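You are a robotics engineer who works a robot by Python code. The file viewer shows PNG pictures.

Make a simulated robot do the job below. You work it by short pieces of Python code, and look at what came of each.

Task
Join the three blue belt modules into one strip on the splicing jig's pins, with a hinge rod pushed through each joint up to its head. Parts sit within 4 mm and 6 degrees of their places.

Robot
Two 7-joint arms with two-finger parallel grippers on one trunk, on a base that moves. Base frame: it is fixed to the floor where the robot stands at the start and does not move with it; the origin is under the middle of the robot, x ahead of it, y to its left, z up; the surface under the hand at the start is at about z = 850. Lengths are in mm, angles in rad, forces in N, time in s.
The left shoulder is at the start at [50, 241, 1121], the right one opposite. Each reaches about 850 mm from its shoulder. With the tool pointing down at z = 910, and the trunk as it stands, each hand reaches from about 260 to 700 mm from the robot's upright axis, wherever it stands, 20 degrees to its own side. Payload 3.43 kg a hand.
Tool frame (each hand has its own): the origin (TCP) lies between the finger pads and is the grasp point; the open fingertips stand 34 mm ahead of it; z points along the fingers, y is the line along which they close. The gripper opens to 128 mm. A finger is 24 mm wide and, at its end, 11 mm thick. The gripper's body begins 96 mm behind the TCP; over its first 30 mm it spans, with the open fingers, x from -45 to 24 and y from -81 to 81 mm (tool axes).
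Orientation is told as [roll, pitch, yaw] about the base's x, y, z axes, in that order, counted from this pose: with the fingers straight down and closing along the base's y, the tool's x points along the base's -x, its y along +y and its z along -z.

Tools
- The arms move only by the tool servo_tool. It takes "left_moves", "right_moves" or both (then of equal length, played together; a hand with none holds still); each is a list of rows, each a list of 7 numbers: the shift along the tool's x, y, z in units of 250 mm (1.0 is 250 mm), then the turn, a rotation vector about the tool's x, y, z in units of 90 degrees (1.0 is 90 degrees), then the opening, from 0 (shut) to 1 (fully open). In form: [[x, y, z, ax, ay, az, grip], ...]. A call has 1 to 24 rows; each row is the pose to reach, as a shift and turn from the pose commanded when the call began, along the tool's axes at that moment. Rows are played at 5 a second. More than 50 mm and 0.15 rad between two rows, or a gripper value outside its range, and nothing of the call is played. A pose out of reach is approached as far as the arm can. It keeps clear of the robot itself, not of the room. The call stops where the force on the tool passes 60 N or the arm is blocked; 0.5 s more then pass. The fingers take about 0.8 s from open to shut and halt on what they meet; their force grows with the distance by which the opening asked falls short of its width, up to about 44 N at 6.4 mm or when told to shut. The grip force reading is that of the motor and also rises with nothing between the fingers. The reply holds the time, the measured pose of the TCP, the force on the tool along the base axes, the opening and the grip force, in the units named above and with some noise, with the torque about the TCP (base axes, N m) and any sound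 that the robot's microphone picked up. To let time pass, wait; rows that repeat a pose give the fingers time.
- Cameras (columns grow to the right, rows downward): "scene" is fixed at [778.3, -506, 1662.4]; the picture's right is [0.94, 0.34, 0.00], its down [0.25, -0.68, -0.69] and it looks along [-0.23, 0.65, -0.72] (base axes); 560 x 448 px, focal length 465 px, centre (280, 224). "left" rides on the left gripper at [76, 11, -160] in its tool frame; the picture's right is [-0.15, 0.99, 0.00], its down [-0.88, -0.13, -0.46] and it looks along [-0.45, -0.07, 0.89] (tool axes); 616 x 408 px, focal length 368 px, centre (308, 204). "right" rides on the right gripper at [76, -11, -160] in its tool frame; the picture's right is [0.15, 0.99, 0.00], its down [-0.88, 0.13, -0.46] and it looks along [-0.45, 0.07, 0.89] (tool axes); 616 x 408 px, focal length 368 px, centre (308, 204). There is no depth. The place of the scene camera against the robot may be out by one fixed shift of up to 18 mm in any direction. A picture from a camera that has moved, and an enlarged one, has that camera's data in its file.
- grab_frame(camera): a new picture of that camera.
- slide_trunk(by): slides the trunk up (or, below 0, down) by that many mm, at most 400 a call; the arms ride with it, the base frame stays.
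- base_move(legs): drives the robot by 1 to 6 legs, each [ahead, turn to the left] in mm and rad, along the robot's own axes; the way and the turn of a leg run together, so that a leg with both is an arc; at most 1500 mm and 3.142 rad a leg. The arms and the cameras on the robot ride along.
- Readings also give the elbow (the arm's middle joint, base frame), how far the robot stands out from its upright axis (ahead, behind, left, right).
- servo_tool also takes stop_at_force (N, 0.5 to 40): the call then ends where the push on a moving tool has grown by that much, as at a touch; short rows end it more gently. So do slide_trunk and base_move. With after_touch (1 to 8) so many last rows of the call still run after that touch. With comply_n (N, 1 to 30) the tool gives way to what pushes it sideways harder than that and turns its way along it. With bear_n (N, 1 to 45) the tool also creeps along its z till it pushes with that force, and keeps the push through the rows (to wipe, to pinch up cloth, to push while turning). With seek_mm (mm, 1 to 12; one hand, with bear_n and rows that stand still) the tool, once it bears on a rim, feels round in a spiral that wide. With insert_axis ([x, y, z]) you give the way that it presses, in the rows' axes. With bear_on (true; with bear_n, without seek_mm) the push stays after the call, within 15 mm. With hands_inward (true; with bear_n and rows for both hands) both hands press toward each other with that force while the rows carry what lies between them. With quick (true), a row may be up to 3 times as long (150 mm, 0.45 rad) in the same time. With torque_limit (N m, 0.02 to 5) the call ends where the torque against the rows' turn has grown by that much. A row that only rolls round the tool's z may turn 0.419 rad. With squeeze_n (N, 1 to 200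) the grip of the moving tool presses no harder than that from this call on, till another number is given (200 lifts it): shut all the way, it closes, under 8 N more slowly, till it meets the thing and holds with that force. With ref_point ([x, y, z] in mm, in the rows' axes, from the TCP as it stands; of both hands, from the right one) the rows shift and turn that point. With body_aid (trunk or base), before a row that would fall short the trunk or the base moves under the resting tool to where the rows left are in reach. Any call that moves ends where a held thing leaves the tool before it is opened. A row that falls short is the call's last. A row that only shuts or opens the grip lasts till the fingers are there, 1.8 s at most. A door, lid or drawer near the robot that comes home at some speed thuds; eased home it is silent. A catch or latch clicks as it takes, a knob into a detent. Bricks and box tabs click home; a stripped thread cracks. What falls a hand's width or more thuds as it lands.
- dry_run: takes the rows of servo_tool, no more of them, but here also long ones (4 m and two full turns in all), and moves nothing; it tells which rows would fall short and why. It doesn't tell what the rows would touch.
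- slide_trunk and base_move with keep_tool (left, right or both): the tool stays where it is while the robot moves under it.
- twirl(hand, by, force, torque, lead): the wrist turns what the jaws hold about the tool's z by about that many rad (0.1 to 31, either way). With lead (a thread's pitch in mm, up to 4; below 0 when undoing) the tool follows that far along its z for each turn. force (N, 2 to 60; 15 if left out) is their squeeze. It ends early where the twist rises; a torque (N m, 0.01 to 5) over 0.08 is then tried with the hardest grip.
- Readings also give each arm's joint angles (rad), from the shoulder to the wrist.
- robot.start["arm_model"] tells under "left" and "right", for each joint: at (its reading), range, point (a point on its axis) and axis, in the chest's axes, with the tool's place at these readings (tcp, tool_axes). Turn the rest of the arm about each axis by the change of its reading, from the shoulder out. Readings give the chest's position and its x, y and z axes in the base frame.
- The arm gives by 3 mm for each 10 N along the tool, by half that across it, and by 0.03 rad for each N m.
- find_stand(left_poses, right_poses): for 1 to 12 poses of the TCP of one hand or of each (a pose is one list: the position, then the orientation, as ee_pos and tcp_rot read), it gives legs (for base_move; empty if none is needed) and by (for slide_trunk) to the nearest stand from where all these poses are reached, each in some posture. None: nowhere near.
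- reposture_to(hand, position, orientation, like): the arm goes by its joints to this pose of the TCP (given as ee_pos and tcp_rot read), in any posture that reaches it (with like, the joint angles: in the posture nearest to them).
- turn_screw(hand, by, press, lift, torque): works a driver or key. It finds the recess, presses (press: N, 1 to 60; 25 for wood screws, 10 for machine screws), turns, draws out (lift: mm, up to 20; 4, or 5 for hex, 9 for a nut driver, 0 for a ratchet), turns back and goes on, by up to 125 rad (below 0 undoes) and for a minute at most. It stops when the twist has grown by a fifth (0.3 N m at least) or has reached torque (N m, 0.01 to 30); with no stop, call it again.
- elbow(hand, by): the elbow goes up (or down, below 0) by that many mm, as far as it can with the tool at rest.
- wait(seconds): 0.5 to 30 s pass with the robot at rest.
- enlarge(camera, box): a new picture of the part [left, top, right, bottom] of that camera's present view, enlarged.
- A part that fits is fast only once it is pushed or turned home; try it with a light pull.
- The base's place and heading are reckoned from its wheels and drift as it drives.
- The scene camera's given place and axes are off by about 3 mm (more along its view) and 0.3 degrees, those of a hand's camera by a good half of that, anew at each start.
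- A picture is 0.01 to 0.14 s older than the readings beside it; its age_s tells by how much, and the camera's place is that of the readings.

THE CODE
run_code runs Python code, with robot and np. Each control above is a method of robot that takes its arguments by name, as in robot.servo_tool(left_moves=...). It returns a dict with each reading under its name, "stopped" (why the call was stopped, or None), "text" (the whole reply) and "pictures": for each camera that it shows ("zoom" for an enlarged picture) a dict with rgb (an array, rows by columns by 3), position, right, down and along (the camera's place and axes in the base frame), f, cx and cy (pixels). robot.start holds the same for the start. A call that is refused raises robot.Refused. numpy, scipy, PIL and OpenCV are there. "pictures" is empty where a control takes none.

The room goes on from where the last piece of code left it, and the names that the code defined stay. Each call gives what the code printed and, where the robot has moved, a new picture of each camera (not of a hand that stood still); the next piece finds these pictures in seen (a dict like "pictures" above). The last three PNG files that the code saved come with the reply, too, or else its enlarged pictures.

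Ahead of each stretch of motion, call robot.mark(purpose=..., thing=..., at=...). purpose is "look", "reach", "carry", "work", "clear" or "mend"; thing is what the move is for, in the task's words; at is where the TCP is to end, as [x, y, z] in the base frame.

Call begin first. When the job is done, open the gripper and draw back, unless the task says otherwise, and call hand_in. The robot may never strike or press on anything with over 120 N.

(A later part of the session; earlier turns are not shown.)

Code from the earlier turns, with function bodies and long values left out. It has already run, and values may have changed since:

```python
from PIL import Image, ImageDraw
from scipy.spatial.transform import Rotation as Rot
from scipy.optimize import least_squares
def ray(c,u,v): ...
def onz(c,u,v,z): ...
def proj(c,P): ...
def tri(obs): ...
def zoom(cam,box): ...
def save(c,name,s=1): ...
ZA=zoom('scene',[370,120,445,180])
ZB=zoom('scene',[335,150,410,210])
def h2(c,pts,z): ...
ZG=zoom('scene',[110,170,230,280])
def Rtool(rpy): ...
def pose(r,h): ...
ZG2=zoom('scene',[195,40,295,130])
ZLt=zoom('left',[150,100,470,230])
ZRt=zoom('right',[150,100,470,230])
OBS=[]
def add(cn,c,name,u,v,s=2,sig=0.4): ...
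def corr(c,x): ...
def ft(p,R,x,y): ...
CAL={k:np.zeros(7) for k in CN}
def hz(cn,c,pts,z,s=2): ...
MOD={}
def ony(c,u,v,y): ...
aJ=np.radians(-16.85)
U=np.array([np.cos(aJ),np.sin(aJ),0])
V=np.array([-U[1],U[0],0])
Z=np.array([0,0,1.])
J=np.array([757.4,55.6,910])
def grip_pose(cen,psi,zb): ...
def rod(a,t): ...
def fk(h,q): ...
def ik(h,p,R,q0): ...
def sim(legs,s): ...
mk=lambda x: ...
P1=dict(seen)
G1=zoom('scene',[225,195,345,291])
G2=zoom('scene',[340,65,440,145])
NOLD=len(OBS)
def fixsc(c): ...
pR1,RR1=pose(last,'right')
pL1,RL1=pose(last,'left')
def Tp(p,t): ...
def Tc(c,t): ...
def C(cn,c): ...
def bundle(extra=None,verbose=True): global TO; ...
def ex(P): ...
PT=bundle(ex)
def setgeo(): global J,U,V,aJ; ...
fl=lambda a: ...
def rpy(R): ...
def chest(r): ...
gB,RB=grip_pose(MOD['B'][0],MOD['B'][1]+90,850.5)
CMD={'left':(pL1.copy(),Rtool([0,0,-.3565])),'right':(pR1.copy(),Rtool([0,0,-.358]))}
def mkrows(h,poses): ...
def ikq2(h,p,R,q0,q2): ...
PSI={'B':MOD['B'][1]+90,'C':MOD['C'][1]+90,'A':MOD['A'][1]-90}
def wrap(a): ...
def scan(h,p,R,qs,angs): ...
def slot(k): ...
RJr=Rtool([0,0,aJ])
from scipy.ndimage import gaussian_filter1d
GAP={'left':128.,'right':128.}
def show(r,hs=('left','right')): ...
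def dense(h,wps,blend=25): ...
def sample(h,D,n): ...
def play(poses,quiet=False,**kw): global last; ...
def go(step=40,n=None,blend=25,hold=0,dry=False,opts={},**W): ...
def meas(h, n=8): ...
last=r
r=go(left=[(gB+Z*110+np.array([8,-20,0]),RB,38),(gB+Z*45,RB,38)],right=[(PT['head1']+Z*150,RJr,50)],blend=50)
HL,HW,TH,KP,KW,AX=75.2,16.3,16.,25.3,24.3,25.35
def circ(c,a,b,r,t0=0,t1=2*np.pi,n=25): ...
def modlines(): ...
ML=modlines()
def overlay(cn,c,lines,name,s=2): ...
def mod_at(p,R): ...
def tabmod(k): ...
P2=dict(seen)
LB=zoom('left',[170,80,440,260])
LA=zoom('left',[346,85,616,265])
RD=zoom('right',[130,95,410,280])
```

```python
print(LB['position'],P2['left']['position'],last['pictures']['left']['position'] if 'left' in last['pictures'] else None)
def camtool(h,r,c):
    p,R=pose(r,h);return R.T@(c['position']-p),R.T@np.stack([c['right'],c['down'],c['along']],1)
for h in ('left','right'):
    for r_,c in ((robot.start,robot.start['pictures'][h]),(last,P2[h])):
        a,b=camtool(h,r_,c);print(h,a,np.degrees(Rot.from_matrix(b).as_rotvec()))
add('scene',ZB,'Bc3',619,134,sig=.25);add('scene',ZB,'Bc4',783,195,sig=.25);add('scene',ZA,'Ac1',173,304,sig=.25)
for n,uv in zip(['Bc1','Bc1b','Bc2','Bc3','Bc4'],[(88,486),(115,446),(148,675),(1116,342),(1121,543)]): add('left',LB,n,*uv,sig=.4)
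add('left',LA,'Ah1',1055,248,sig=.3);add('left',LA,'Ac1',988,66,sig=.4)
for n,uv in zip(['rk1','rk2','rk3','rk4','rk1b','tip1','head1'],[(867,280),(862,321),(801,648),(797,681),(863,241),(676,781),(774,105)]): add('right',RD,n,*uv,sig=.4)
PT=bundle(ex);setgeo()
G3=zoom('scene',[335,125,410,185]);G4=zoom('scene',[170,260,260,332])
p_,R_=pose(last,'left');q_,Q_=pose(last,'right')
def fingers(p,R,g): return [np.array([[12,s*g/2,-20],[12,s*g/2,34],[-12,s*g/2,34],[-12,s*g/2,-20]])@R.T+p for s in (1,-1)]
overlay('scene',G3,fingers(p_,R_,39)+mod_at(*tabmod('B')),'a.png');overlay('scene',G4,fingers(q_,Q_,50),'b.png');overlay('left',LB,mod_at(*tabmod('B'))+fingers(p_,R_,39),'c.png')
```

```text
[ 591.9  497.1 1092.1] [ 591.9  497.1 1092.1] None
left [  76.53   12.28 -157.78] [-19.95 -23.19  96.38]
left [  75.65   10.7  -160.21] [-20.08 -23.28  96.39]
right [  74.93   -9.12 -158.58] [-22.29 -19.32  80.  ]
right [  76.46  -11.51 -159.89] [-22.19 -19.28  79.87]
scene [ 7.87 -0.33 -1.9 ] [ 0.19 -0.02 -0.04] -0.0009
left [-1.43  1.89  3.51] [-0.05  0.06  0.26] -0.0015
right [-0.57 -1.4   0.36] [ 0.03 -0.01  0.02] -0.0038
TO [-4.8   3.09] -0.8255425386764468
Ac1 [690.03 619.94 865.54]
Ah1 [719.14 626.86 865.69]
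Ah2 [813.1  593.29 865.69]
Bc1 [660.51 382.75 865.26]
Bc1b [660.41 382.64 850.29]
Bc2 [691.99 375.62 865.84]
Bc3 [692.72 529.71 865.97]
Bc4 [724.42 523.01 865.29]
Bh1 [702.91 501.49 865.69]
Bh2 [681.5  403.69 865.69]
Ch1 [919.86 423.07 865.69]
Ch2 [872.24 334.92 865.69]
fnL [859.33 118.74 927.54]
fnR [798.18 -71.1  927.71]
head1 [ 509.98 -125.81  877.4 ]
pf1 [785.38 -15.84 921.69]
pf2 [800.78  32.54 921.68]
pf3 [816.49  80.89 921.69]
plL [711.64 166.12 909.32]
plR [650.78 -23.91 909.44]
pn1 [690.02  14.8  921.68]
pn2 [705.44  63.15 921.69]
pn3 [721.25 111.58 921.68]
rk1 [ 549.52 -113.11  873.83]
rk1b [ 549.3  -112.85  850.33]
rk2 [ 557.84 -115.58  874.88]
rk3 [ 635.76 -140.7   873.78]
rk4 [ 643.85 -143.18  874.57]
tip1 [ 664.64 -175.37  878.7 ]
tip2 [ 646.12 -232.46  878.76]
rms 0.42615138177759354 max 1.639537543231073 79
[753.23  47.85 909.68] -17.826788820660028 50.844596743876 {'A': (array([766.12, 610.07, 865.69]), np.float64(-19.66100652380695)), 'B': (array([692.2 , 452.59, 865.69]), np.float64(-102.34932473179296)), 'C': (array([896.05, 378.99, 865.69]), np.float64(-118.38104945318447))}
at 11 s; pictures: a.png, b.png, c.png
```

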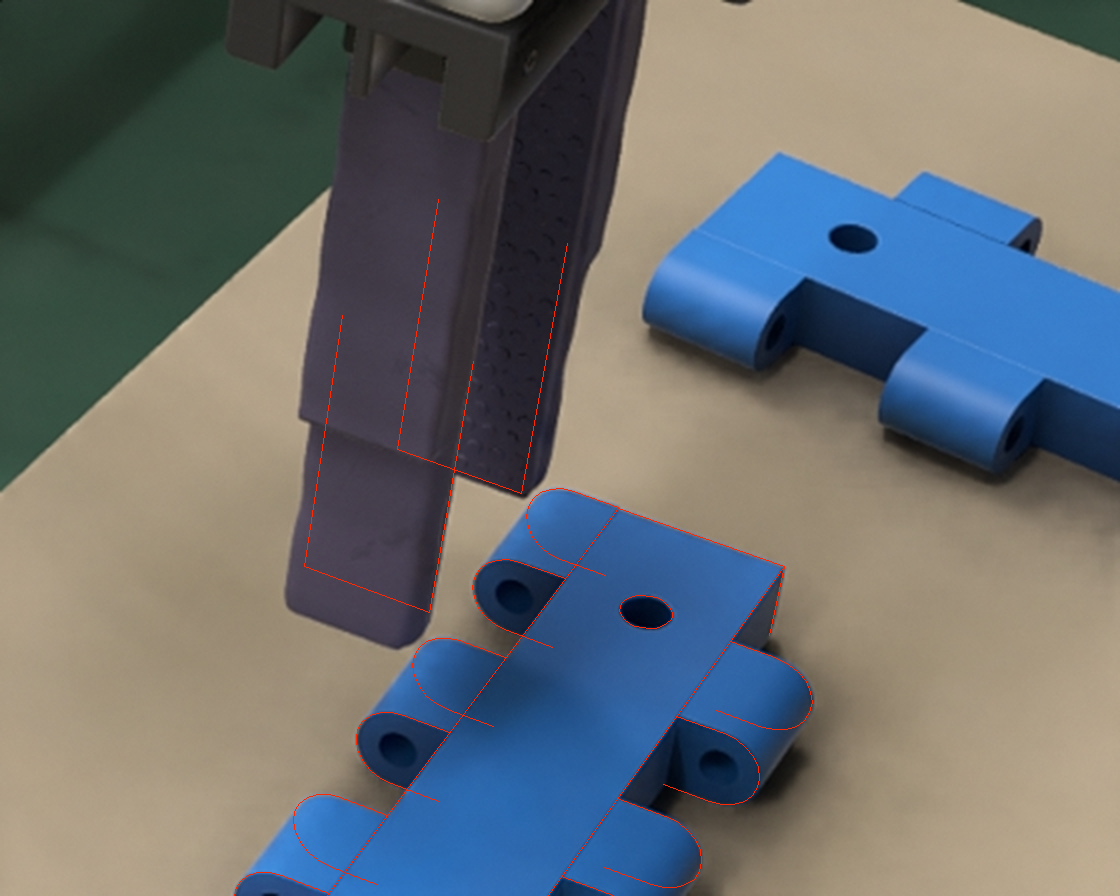

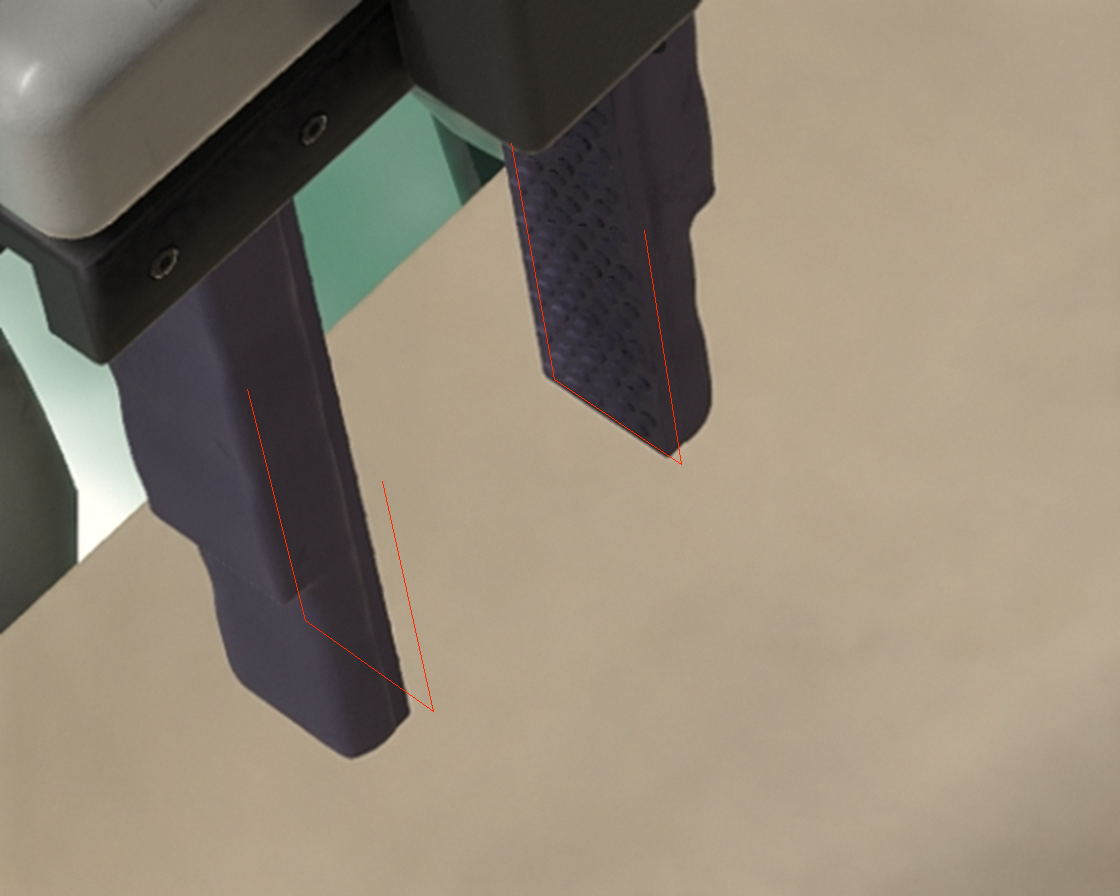

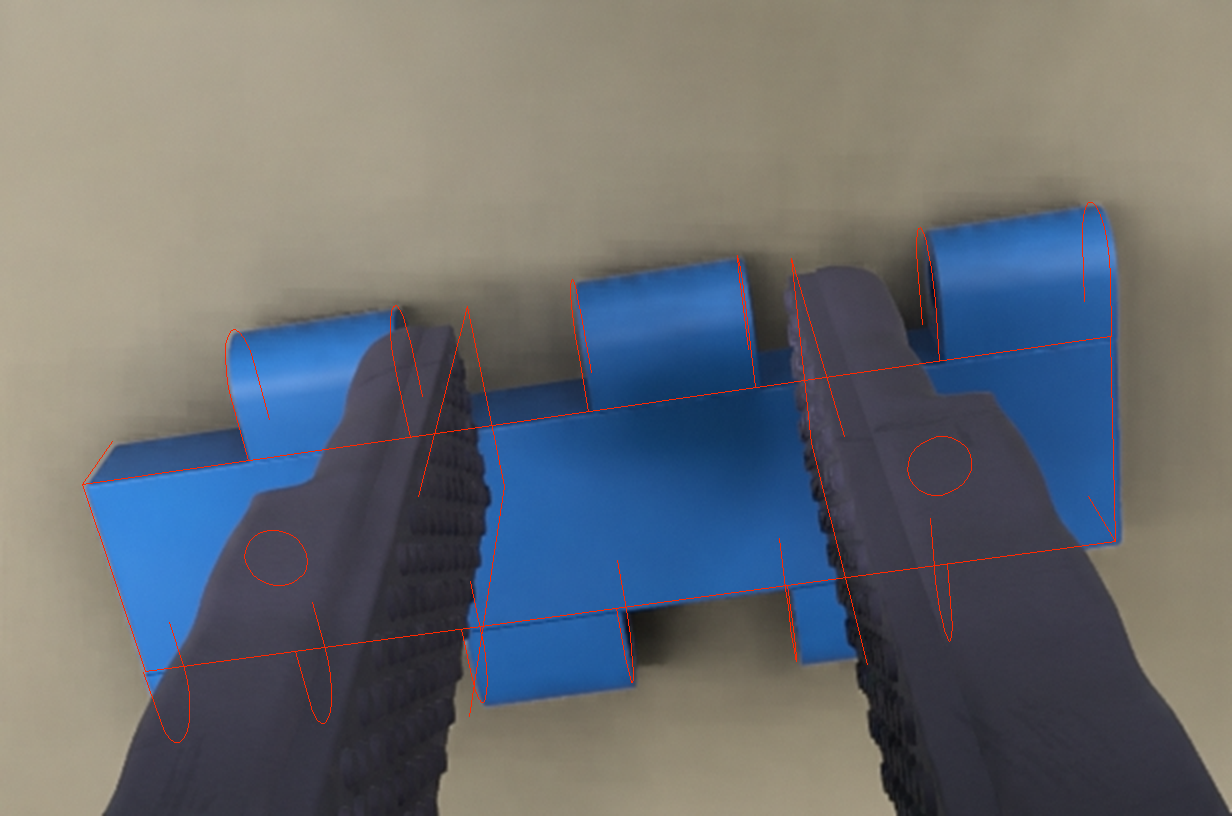

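```python
MNT={'left':(np.array([76,11,-160.]),Rot.from_rotvec(np.radians([-20.0,-23.23,96.38])).as_matrix()),'right':(np.array([76,-11,-160.]),Rot.from_rotvec(np.radians([-22.24,-19.3,79.93])).as_matrix())}
def tool(h,c):
    B=np.stack([c['right'],c['down'],c['along']],1);U_,_,Vt=np.linalg.svd(B);R=U_@Vt@MNT[h][1].T
    return c['position']-R@MNT[h][0],R
SP=robot.start['pictures']
for h in ('left','right'):
    print(h,tool(h,SP[h])[0]-pose(robot.start,h)[0],tool(h,P1[h])[0]-(pL1 if h=='left' else pR1),tool(h,P2[h])[0]-pose(last,h)[0],tool(h,P2[h])[0]-CMD[h][0])
old=[o for o in OBS[:NOLD] if isinstance(o[2],str)];new=[o for o in OBS[NOLD:] if isinstance(o[2],str)]
OBS[:]=old;w=11.6;Y=64.7
tL,tR=tool('left',SP['left']),tool('right',SP['right'])
add('scene',ZG,ft(*tR,w,Y),707,355,sig=.6);add('scene',ZG,ft(*tR,-w,Y),801,380,sig=.6)
add('scene',ZG2,ft(*tL,w,Y),612,461,sig=.6);add('scene',ZG2,ft(*tL,-w,Y),711,477,sig=.6)
for (x,y),uv in zip([(w,Y),(-w,Y),(w,-Y),(-w,-Y)],[(1063,269),(1065,427),(153,401),(198,545)]): add('left',ZLt,ft(*tL,x,y),*uv,sig=1.2)
for (x,y),uv in zip([(w,Y),(-w,Y),(w,-Y),(-w,-Y)],[(1057,418),(1013,559),(155,288),(156,443)]): add('right',ZRt,ft(*tR,x,y),*uv,sig=1.2)
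NOLD=len(OBS);OBS+=new
tL,tR=tool('left',P1['left']),tool('right',P1['right'])
add('scene',fixsc(G1),ft(*tR,w,Y),709,318,sig=.5);add('scene',fixsc(G1),ft(*tR,-w,Y),808,378,sig=.5)
add('scene',fixsc(G2),ft(*tL,w,Y),652,491,sig=.5);add('scene',fixsc(G2),ft(*tL,-w,Y),764,537,sig=.5)
tL,tR=tool('left',P2['left']),tool('right',P2['right'])
add('scene',fixsc(G3),ft(*tL,-w,20.2),525,498,sig=.4);add('scene',fixsc(G4),ft(*tR,w,25.7),545,372,sig=.5);add('scene',fixsc(G4),ft(*tR,-w,25.7),668,459,sig=.5)
PT=bundle(ex);setgeo()
overlay('left',LB,mod_at(*tabmod('B'))+fingers(*tL,39),'c.png')
```

```text
left [-0.67  1.27 -2.29] [-1.86  0.01 -0.64] [ 0.52 -0.4   0.32] [-0.94 -0.89  0.02]
right [ 1.19  1.92 -1.36] [ 2.05 -1.56 -1.59] [-0.7  -0.33 -0.17] [ 0.51 -0.11 -1.8 ]
scene [10.28  1.    0.66] [ 0.29 -0.1  -0.19] -0.0003
left [-0.9   0.22  3.07] [-0.12  0.2   0.12] 0.0002
right [ 0.5 -0.7  0.8] [ 0.07  0.07 -0.1 ] -0.0013
TO [-4.52  1.56] -0.7986914881756221
Ac1 [688.84 621.62 864.78]
Ah1 [717.98 628.67 864.92]
Ah2 [812.   595.19 864.92]
Bc1 [660.11 384.04 864.33]
Bc1b [660.03 383.95 849.35]
Bc2 [691.63 377.03 864.95]
Bc3 [691.84 531.27 865.17]
Bc4 [723.58 524.66 864.53]
Bh1 [702.1  503.05 864.91]
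Bh2 [681.01 405.05 864.92]
Ch1 [919.21 425.24 864.92]
Ch2 [871.98 336.89 864.91]
fnL [859.81 120.56 926.48]
fnR [799.27 -69.46 926.48]
head1 [ 511.23 -124.91  876.42]
pf1 [786.3  -14.27 920.54]
pf2 [801.54  34.13 920.54]
pf3 [817.11  82.56 920.55]
plL [712.05 167.49 908.26]
plR [651.82 -22.69 908.25]
pn1 [690.92  16.11 920.54]
pn2 [706.15  64.47 920.54]
pn3 [721.88 112.98 920.54]
rk1 [ 550.8  -112.14  872.71]
rk1b [ 550.52 -111.84  849.34]
rk2 [ 559.13 -114.6   873.75]
rk3 [ 637.18 -139.49  872.53]
rk4 [ 645.28 -141.95  873.31]
tip1 [ 666.16 -174.08  877.43]
tip2 [ 647.9  -231.17  877.4 ]
rms 0.4042923613263766 max 1.4797964547251887 98
[753.98  49.33 908.54] -17.67400181520296 50.84644365326024 {'A': (array([764.99, 611.93, 864.92]), np.float64(-19.601691644653116)), 'B': (array([691.56, 454.05, 864.92]), np.float64(-102.14590304297369)), 'C': (array([895.59, 381.07, 864.91]), np.float64(-118.12802486355464))}
at 11 s; pictures: c.png
```

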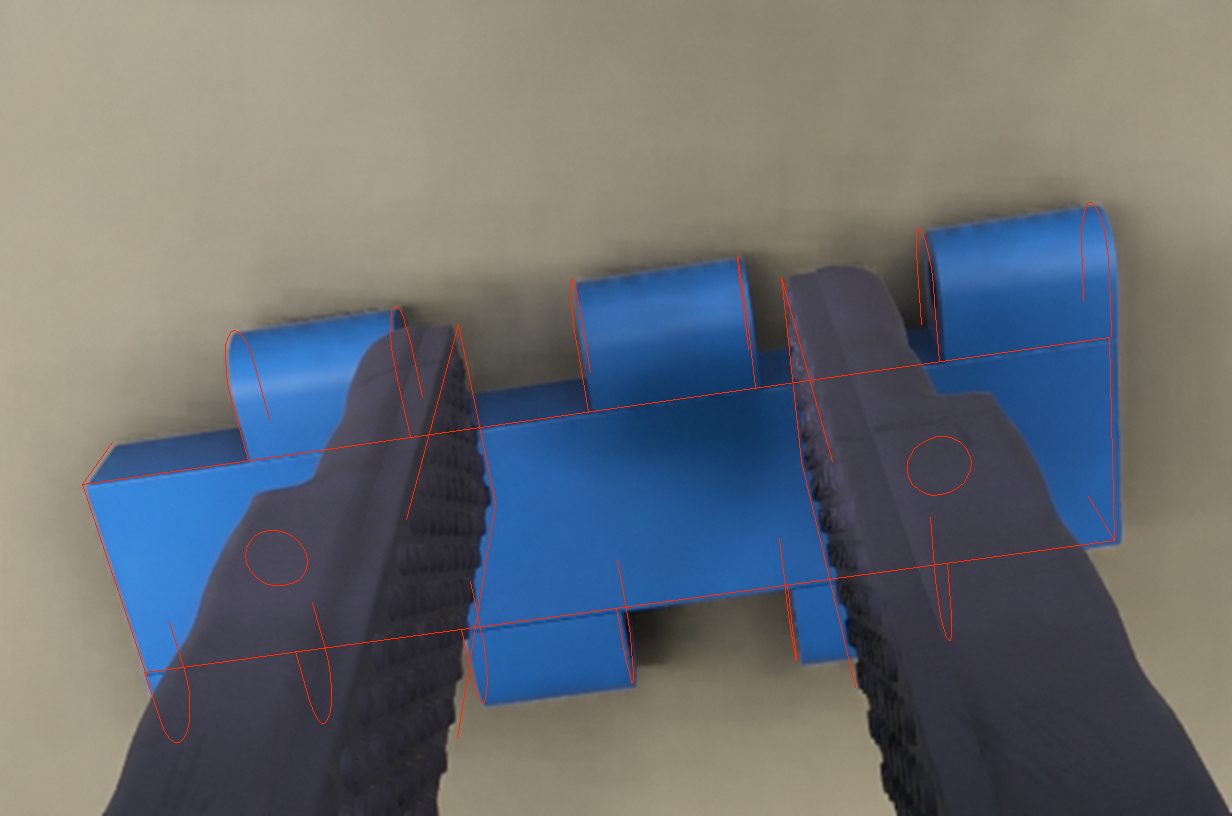

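```python
ZT0=849.5
def now(h): return tool(h,robot.grab_frame(camera=h)['pictures'][h])
def sync(h):
    p,R=now(h);print(h,'actual-cmd',p-CMD[h][0],np.degrees(Rot.from_matrix(R@CMD[h][1].T).as_rotvec()));CMD[h]=(p,R)
def grip(h,g,n=1,**kw): return play({h:[(CMD[h][0],CMD[h][1],g)]*n},**kw)
sync('left');sync('right')
PSI={'B':MOD['B'][1]+90,'C':MOD['C'][1]+90,'A':MOD['A'][1]-90}
gB,RB=grip_pose(MOD['B'][0]+[0.3,0.7,0],PSI['B'],ZT0+.3)
robot.mark(purpose='reach',thing='first blue belt module',at=fl(gB))
r=go(left=[(gB,RB,38)],n=5)
if not r['stopped'] and abs(r['left_wrist_force'][2])<4:
    r=grip('left',0,2)
p,R=now('left');print(p-gB,np.degrees(Rot.from_matrix(R@RB.T).as_rotvec()))
LG=zoom('left',[130,90,470,300]);overlay('left',LG,mod_at(*tabmod('B')),'a.png')
```

```text
left actual-cmd [-0.94 -0.89  0.02] [-0.13  0.12 -0.19]
right actual-cmd [ 0.51 -0.11 -1.8 ] [ 0.2  -0.21 -0.06]
t 12.3 stopped None
left [665.7, 474.6, 884.9] [0.004, -0.004, -0.208] F [-0.1, 0.3, 0.1] T [-0.01, 0.01, -0.01] gap 39.0 0.0 q [-0.443, 1.201, 0.309, 2.119, 1.199, -1.611, 0.553] err [ 1.    1.07 -1.4 ]
left joints allow a turn about the tool's z of [3.491, -2.618]
t 13.0 stopped None
left [665.7, 474.6, 884.8] [0.004, -0.004, -0.208] F [0.0, 0.8, 0.2] T [-0.02, 0.0, -0.03] gap 23.9 44.0 q [-0.443, 1.199, 0.309, 2.119, 1.199, -1.611, 0.552] err [ 1.    1.07 -1.5 ]
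left_mean force [-0.14, 0.03, -0.09]
right_mean force [-0.14, 0.09, -0.13]
left joints allow a turn about the tool's z of [3.491, -2.618]
[ 0.11  1.18 -1.42] [ 0.13 -0.19  0.24]
at 13 s; pictures: scene, left, a.png
```

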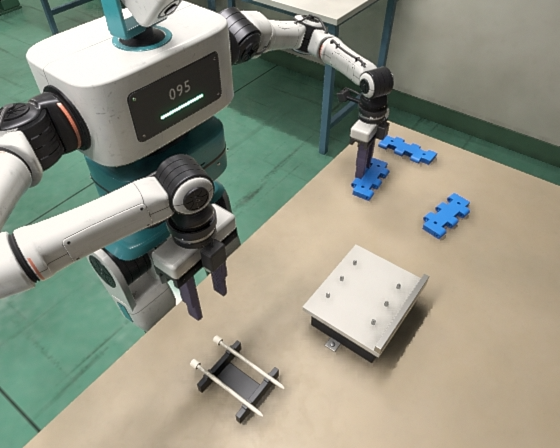

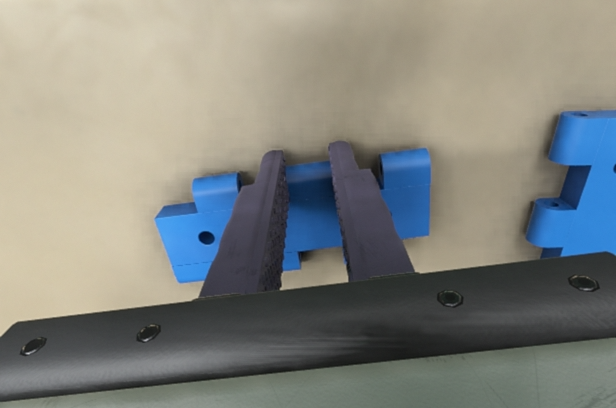

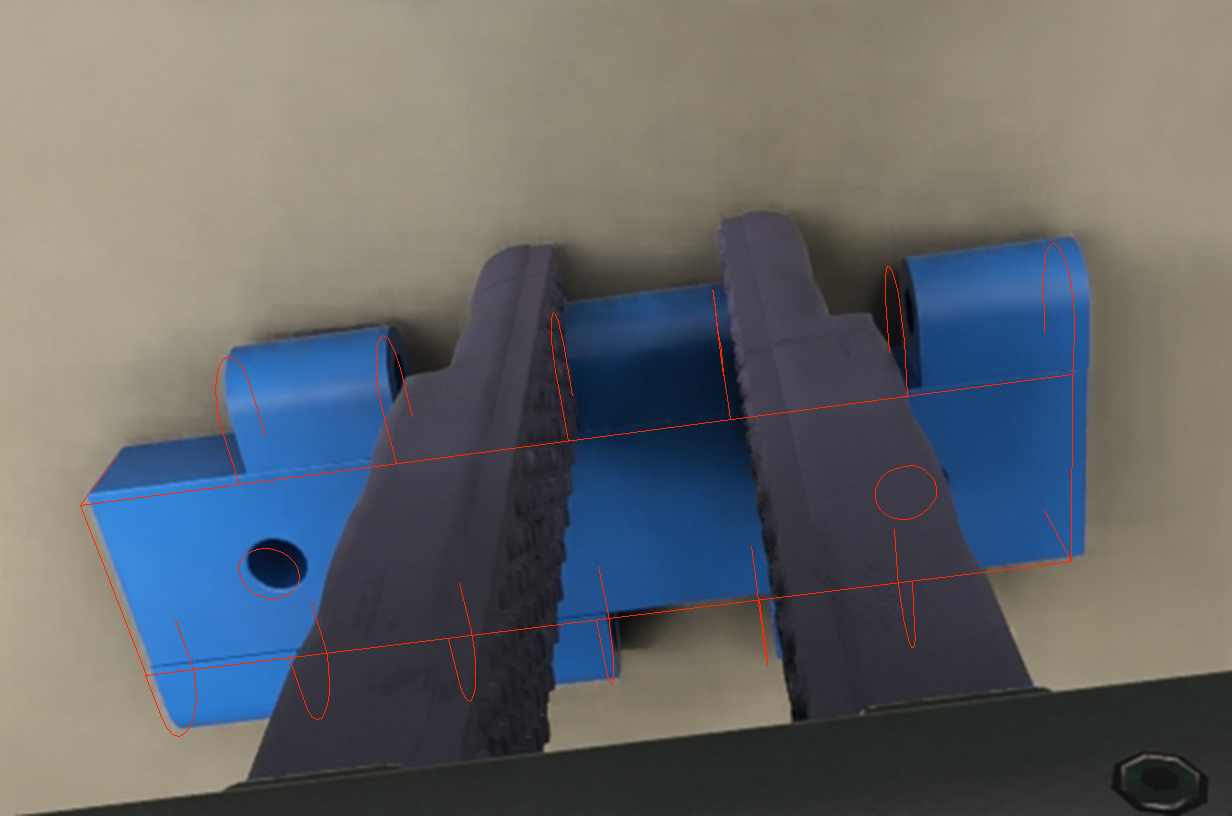

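```python
FL=np.array([[0,1,0],[1,0,0],[0,0,-1.]]) # module axes in tool frame
MP={'a':[-HL,HW,TH],'ab':[-HL,HW,0],'b':[-HL,-HW,TH],'c':[HL,HW,TH],'d':[HL,-HW,TH],'db':[HL,-HW,0],'h-':[-50,0,TH],'h+':[50,0,TH]}
def fitmod(obs,p0,Rm0,tilt=0.02,zs=3):
    def res(x):
        R=Rot.from_rotvec(x[3:]).as_matrix()@Rm0;r=[]
        for cn,c,d in obs:
            cc=C(cn,c)
            for k,uv in d.items():
                P=p0+x[:3]+R@MP[k];dist=(P-cc['position'])@cc['along']
                r+=list((proj(cc,P)-np.array(uv)/2)*dist/cc['f']/.3)
        return np.r_[r,x[3:5]/tilt,x[2]/zs]
    s=least_squares(res,np.zeros(6));print('fit rms mm',np.sqrt(np.mean(s.fun**2))*.3)
    return p0+s.x[:3],Rot.from_rotvec(s.x[3:]).as_matrix()@Rm0
def soft(h,k=.5):
    p,R=now(h);d=p-CMD[h][0];w_=Rot.from_matrix(R@CMD[h][1].T).as_rotvec();print(h,'actual-cmd',d,np.degrees(w_))
    CMD[h]=(CMD[h][0]+k*d,Rot.from_rotvec(k*w_).as_matrix()@CMD[h][1])
p,R=now('left')
mp,mR=fitmod([('left',LG,{'a':(89,495),'ab':(122,448),'b':(152,667),'c':(1089,367),'d':(1085,554),'h-':(277,563)})],MOD['B'][0]-Z*16,RB@FL,tilt=.002)
IH=(R.T@(mp-p),R.T@mR);print(mp,IH[0],np.degrees(Rot.from_matrix(IH[1]@FL.T).as_rotvec()))
RM=rod(Z,aJ)
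def seat(k):
    Rt=RM@IH[1].T;return J+V*50.8*k-Rt@IH[0],Rt
soft('left')
sp,sR=seat(-1)
robot.mark(purpose='carry',thing='first blue belt module',at=fl(sp))
p0,Q0=CMD['left']
r=go(left=[(p0+Z*105,Q0,0),(sp+Z*55,sR,0),(sp+Z*22,sR,0)],blend=45,step=38)
p,R=now('left');print(p-CMD['left'][0],np.degrees(Rot.from_matrix(R@sR.T).as_rotvec()))
def pins(): return [circ(PT[k],U,V,1.6) for k in PT if k[:2] in('pn','pf')]+[circ(PT[k]-Z*12,U,V,4.2) for k in PT if k[:2] in('pn','pf')]
def look():
    global LG,SG
    p,R=now('left');L=mod_at(p+R@IH[0],R@IH[1])+pins()
    LG=zoom('left',[130,80,470,300]);overlay('left',LG,L,'a.png')
    SG=zoom('scene',[305,250,415,338]);overlay('scene',SG,L,'b.png')
look()
```

```text
fit rms mm 0.15849818700064408
[690.35 456.31 849.55] [-28.69 -12.84  35.37] [0.18 0.16 0.45]
left actual-cmd [ 0.11  1.18 -1.42] [ 0.13 -0.19  0.24]
t 15.0 stopped stopped in row 6 (left hand): the held thing left the tool; the commanded pose is now the measured one
left [671.3, 445.3, 990.4] [0.003, -0.003, -0.311] F [-0.4, 0.4, 0.1] T [-0.03, 0.03, 0.01] gap 0.0 34.4 q [-0.134, 1.353, 0.281, 2.185, 1.468, -1.81, 0.602] err [-87.94 420.65  24.53]
left joints allow a turn about the tool's z of [3.491, -2.443]
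stopped in row 6 (left hand) the held thing left the tool; the commanded pose is now the measured one
[-1.75  1.01  0.02] [-0.04 -0.   89.45]
at 15 s; pictures: scene, left, a.png, b.png
```

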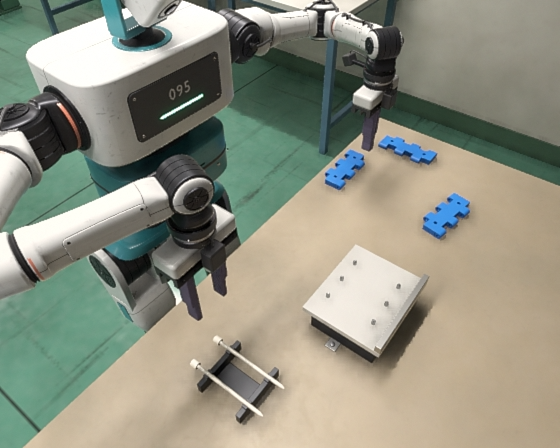

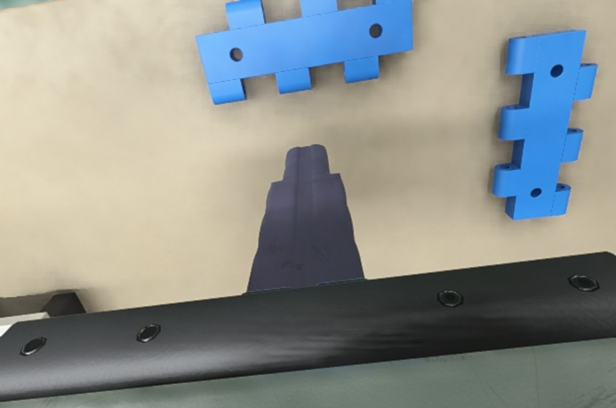

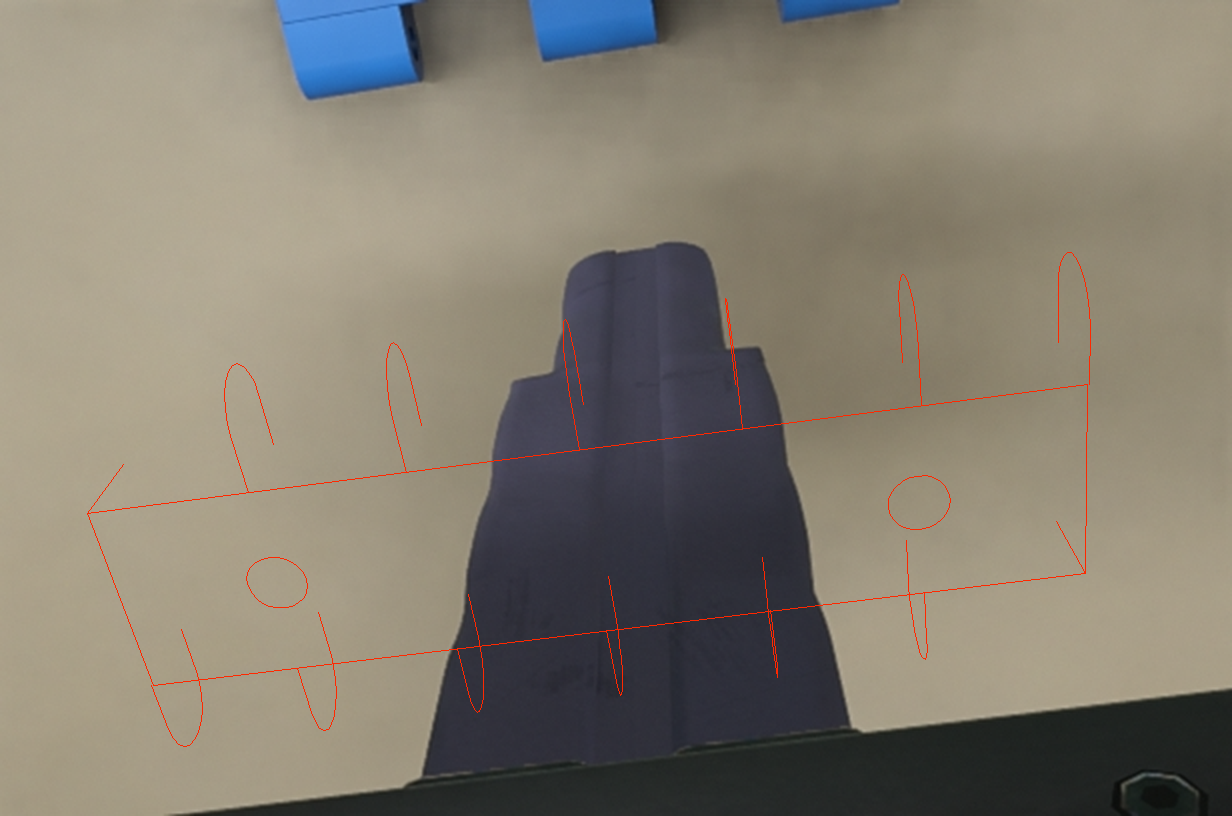

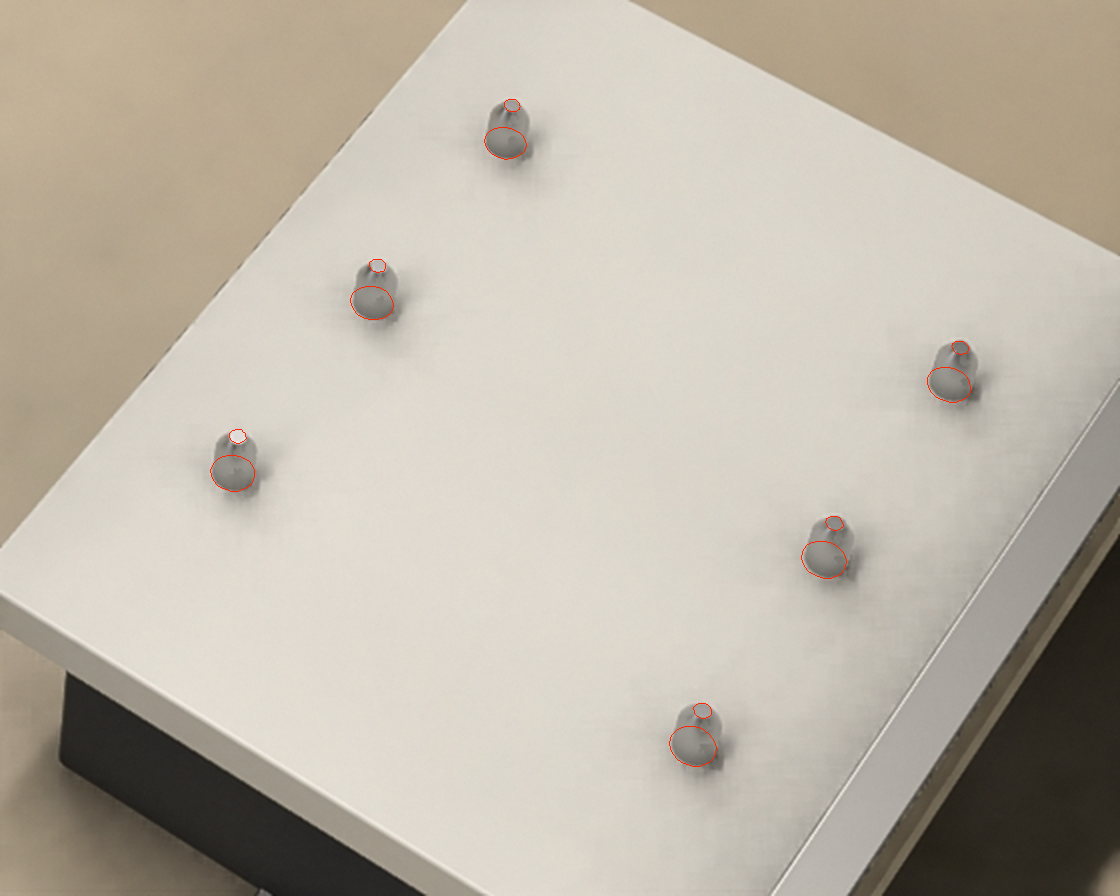

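```python
print(r['text'])
P3=dict(seen)
SB=zoom('scene',[310,135,390,199]);LB2=zoom('left',[180,0,440,172]);LF=zoom('left',[240,130,380,223])
save(SB,'a.png',2);save(LB2,'b.png',2);save(LF,'c.png',2)
```

```text
time: 15.0
left_ee_pos: [671.3, 445.3, 990.4]
left_tcp_rot: [0.003, -0.003, -0.311]
left_wrist_force: [-0.4, 0.4, 0.1]
left_torque: [-0.03, 0.03, 0.01]
left_finger_gap: 0.0
left_grip_force: 34.4
left_joint angles: [-0.134, 1.353, 0.281, 2.185, 1.468, -1.81, 0.602]
left_elbow: [476.6, 665.1, 1153.4]
right_ee_pos: [511.8, -124.5, 1027.5]
right_tcp_rot: [0.003, -0.002, -0.312]
right_wrist_force: [-0.2, 0.2, 0.2]
right_torque: [-0.03, 0.0, -0.01]
right_finger_gap: 50.0
right_grip_force: 0.1
right_joint angles: [1.674, 0.86, -1.536, 2.142, -1.454, 1.627, -1.904]
right_elbow: [316.3, -351.8, 1242.6]
left joints allow a turn about the tool's z of: [3.491, -2.443]
trunk travel left (down, up): [-392.0, 9.0]
robot x, y, heading: [229.5, 176.5, -0.363]
stands out: [415.0, 280.0, 613.0, 523.0]
chest position: [228.4, 175.9, 1220.4]
chest axes: [[0.9369, -0.3497, 0.0], [0.3497, 0.9369, 0.0], [0.0, 0.0, 1.0]]
stopped in row 6 (left hand): the held thing left the tool; the commanded pose is now the measured one
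at 15 s; pictures: a.png, b.png, c.png
```

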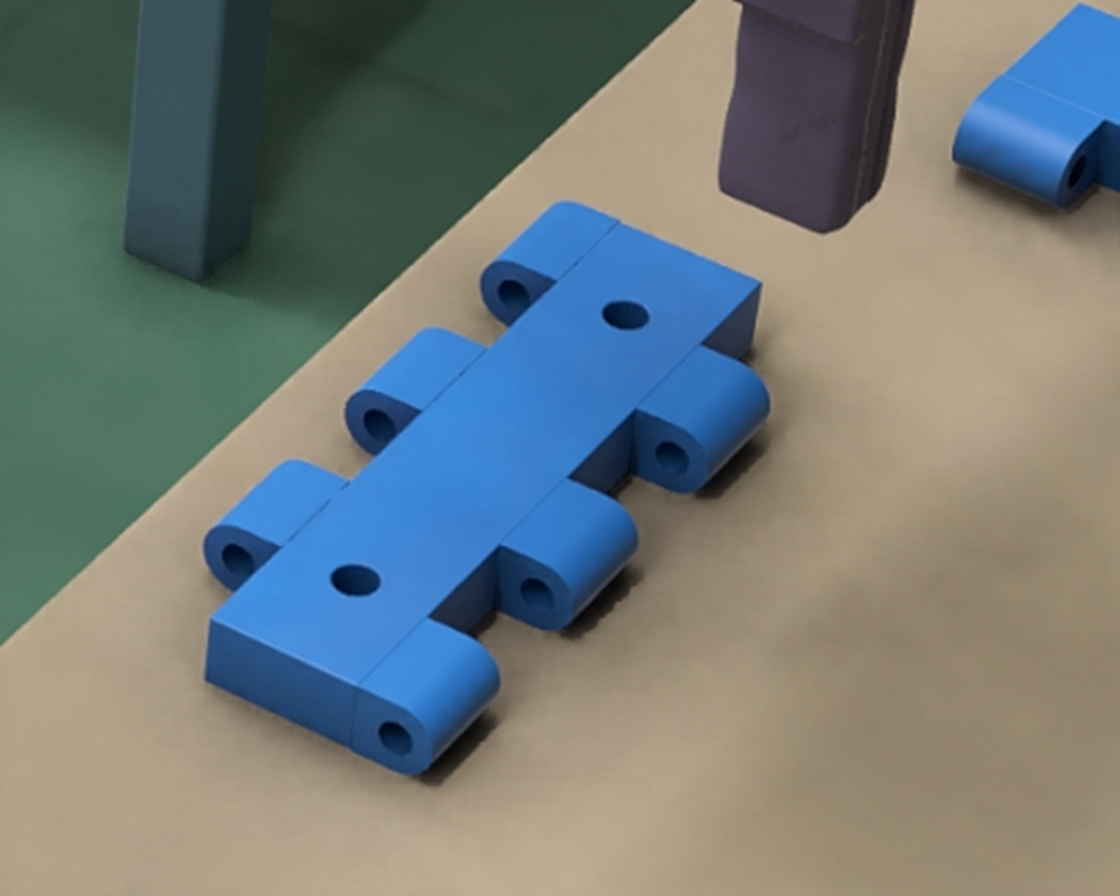

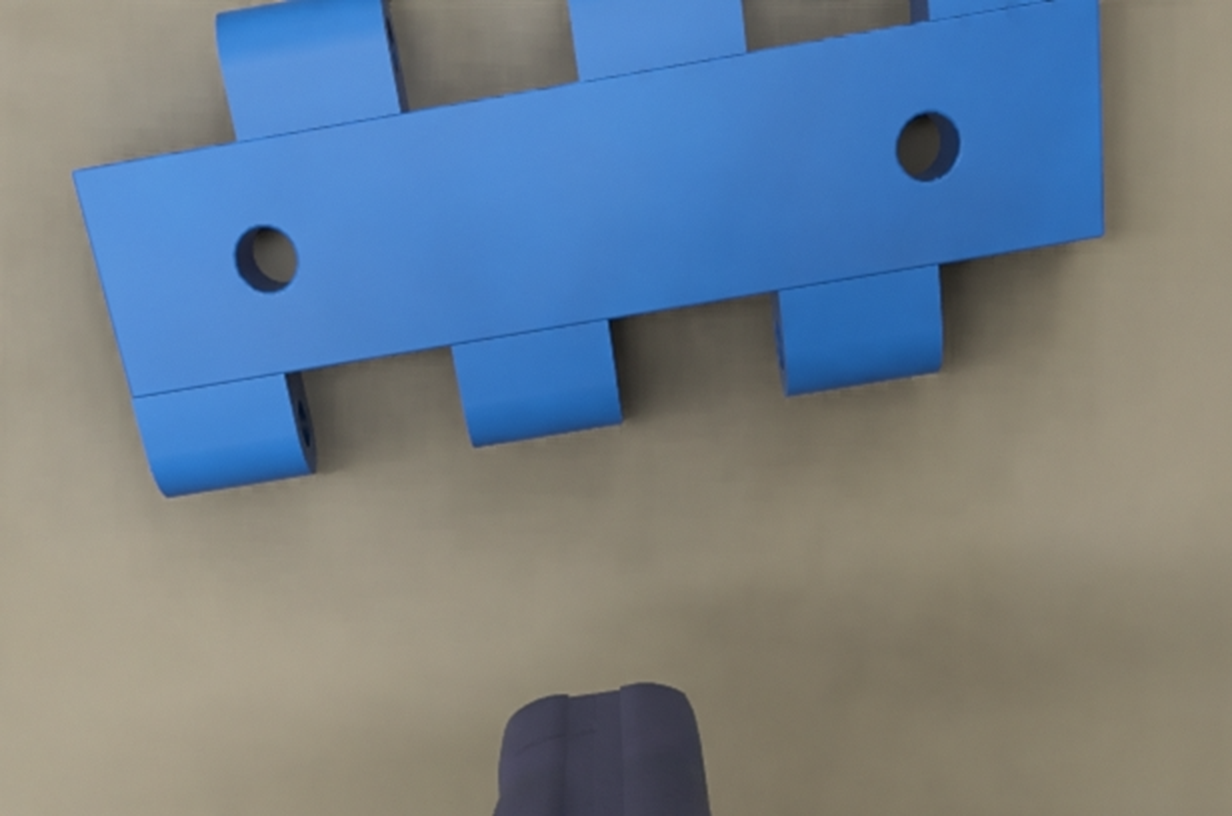

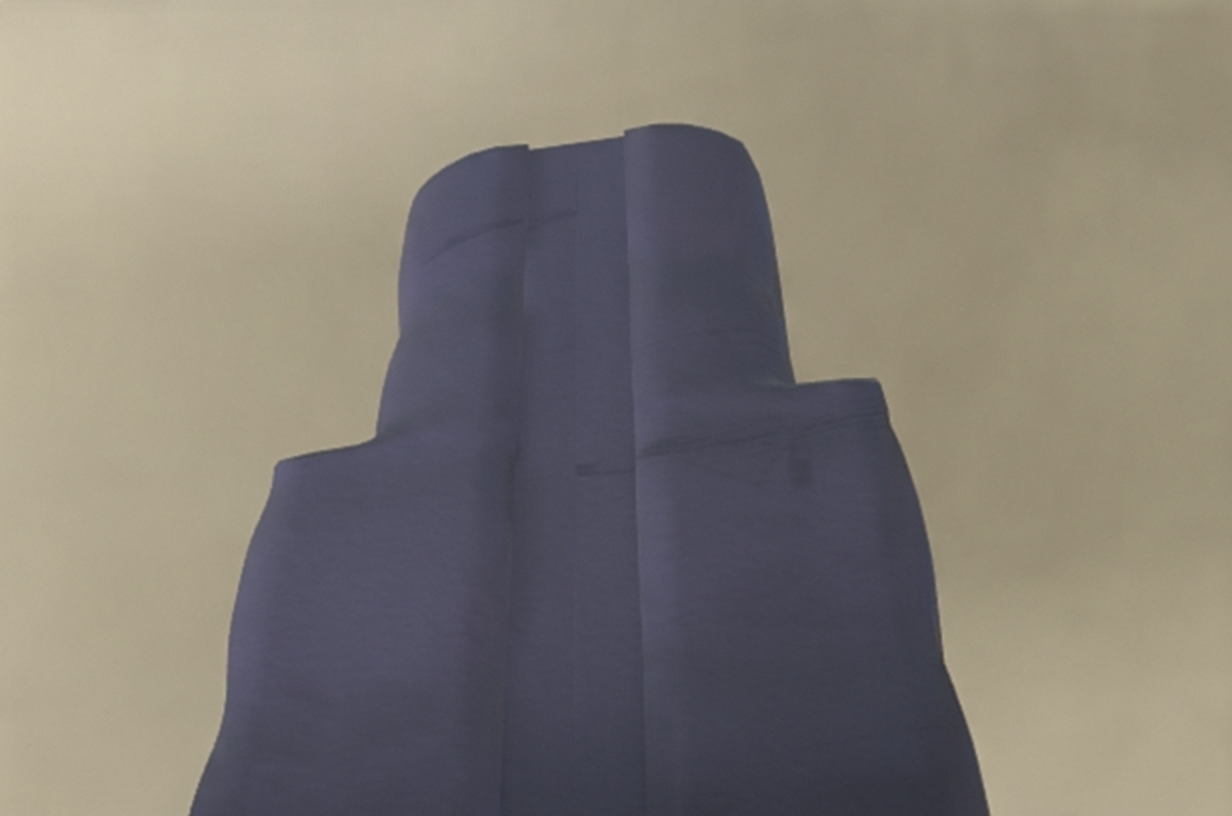

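```python
h1=onz(C('left',LB2),928/2,146/2,865.3);h2_=onz(C('left',LB2),267/2,259/2,865.3)
print(h1,h2_,hz('scene',SB,[(625,315),(355,579)],865.3))
add('left',LB2,'B2h1',928,146,sig=.3);add('left',LB2,'B2h2',267,259,sig=.3);add('scene',fixsc(SB),'B2h1',625,315,sig=.2);add('scene',fixsc(SB),'B2h2',355,579,sig=.2)
add('left',P3['left'],'Ah1',557,71,s=1,sig=.8);add('left',P3['left'],'Ah2',536,192.5,s=1,sig=.8)
PT=bundle(ex,verbose=False);setgeo();print(PT['B2h1'],PT['B2h2'],CAL)
d=PT['B2h2']-PT['B2h1'];MOD['B2']=((PT['B2h1']+PT['B2h2'])/2,np.degrees(np.arctan2(d[1],d[0])));print(MOD['B2'])
def wgrip(k,tip=2.5): return np.r_[MOD[k][0][:2],ZT0+34+tip],Rtool([0,0,np.radians(MOD[k][1])])
g,Rg=wgrip('B2')
sync('left');GAP['left']=0
robot.mark(purpose='mend',thing='first blue belt module',at=fl(g))
r=go(left=[(g+Z*75,Rg,86),(g+Z*35,Rg,86)],step=44,blend=40)
p,R=now('left');print(p-g,np.degrees(Rot.from_matrix(R@Rg.T).as_rotvec()))
LG=zoom('left',[100,10,520,290]);overlay('left',LG,mod_at(*tabmod('B2')),'a.png')
```

```text
[632.2  517.53 865.3 ] [602.61 422.6  865.3 ] [[633.69 517.31 865.3 ]
 [603.84 422.1  865.3 ]]
[753.93  49.41 908.48] -17.649670631247723 50.85045830351168 {'A': (array([764.57, 611.81, 864.83]), np.float64(-19.32614782790003)), 'B': (array([691.3 , 454.09, 864.83]), np.float64(-102.11678242342657)), 'C': (array([895.32, 381.16, 864.82]), np.float64(-118.11018544051659))}
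[633.08 518.09 864.55] [603.36 422.86 864.56] {'scene': array([10.73,  0.9 ,  0.32,  0.01, -0.  , -0.  , -0.  ]), 'left': array([-0.84,  0.34,  3.32, -0.  ,  0.  ,  0.  , -0.  ]), 'right': array([ 0.47, -0.69,  0.81,  0.  ,  0.  , -0.  , -0.  ])}
(array([618.22, 470.47, 864.55]), np.float64(-107.33346290522462))
left actual-cmd [-1.75  1.01  0.02] [-0.01 -0.01  0.05]
t 18.6 stopped None
left [618.6, 472.0, 919.5] [-0.002, 0.0, -1.873] F [-0.3, -0.4, 0.4] T [0.0, -0.04, -0.01] gap 84.8 0.0 q [-0.717, 1.159, 0.649, 2.318, 1.271, -1.7, -1.051] err [ 0.38  1.53 -1.5 ]
left joints allow a turn about the tool's z of [1.92, -4.189]
[-0.28 -0.58 35.  ] [-0.06  0.05 -0.06]
at 19 s; pictures: scene, left, a.png
```

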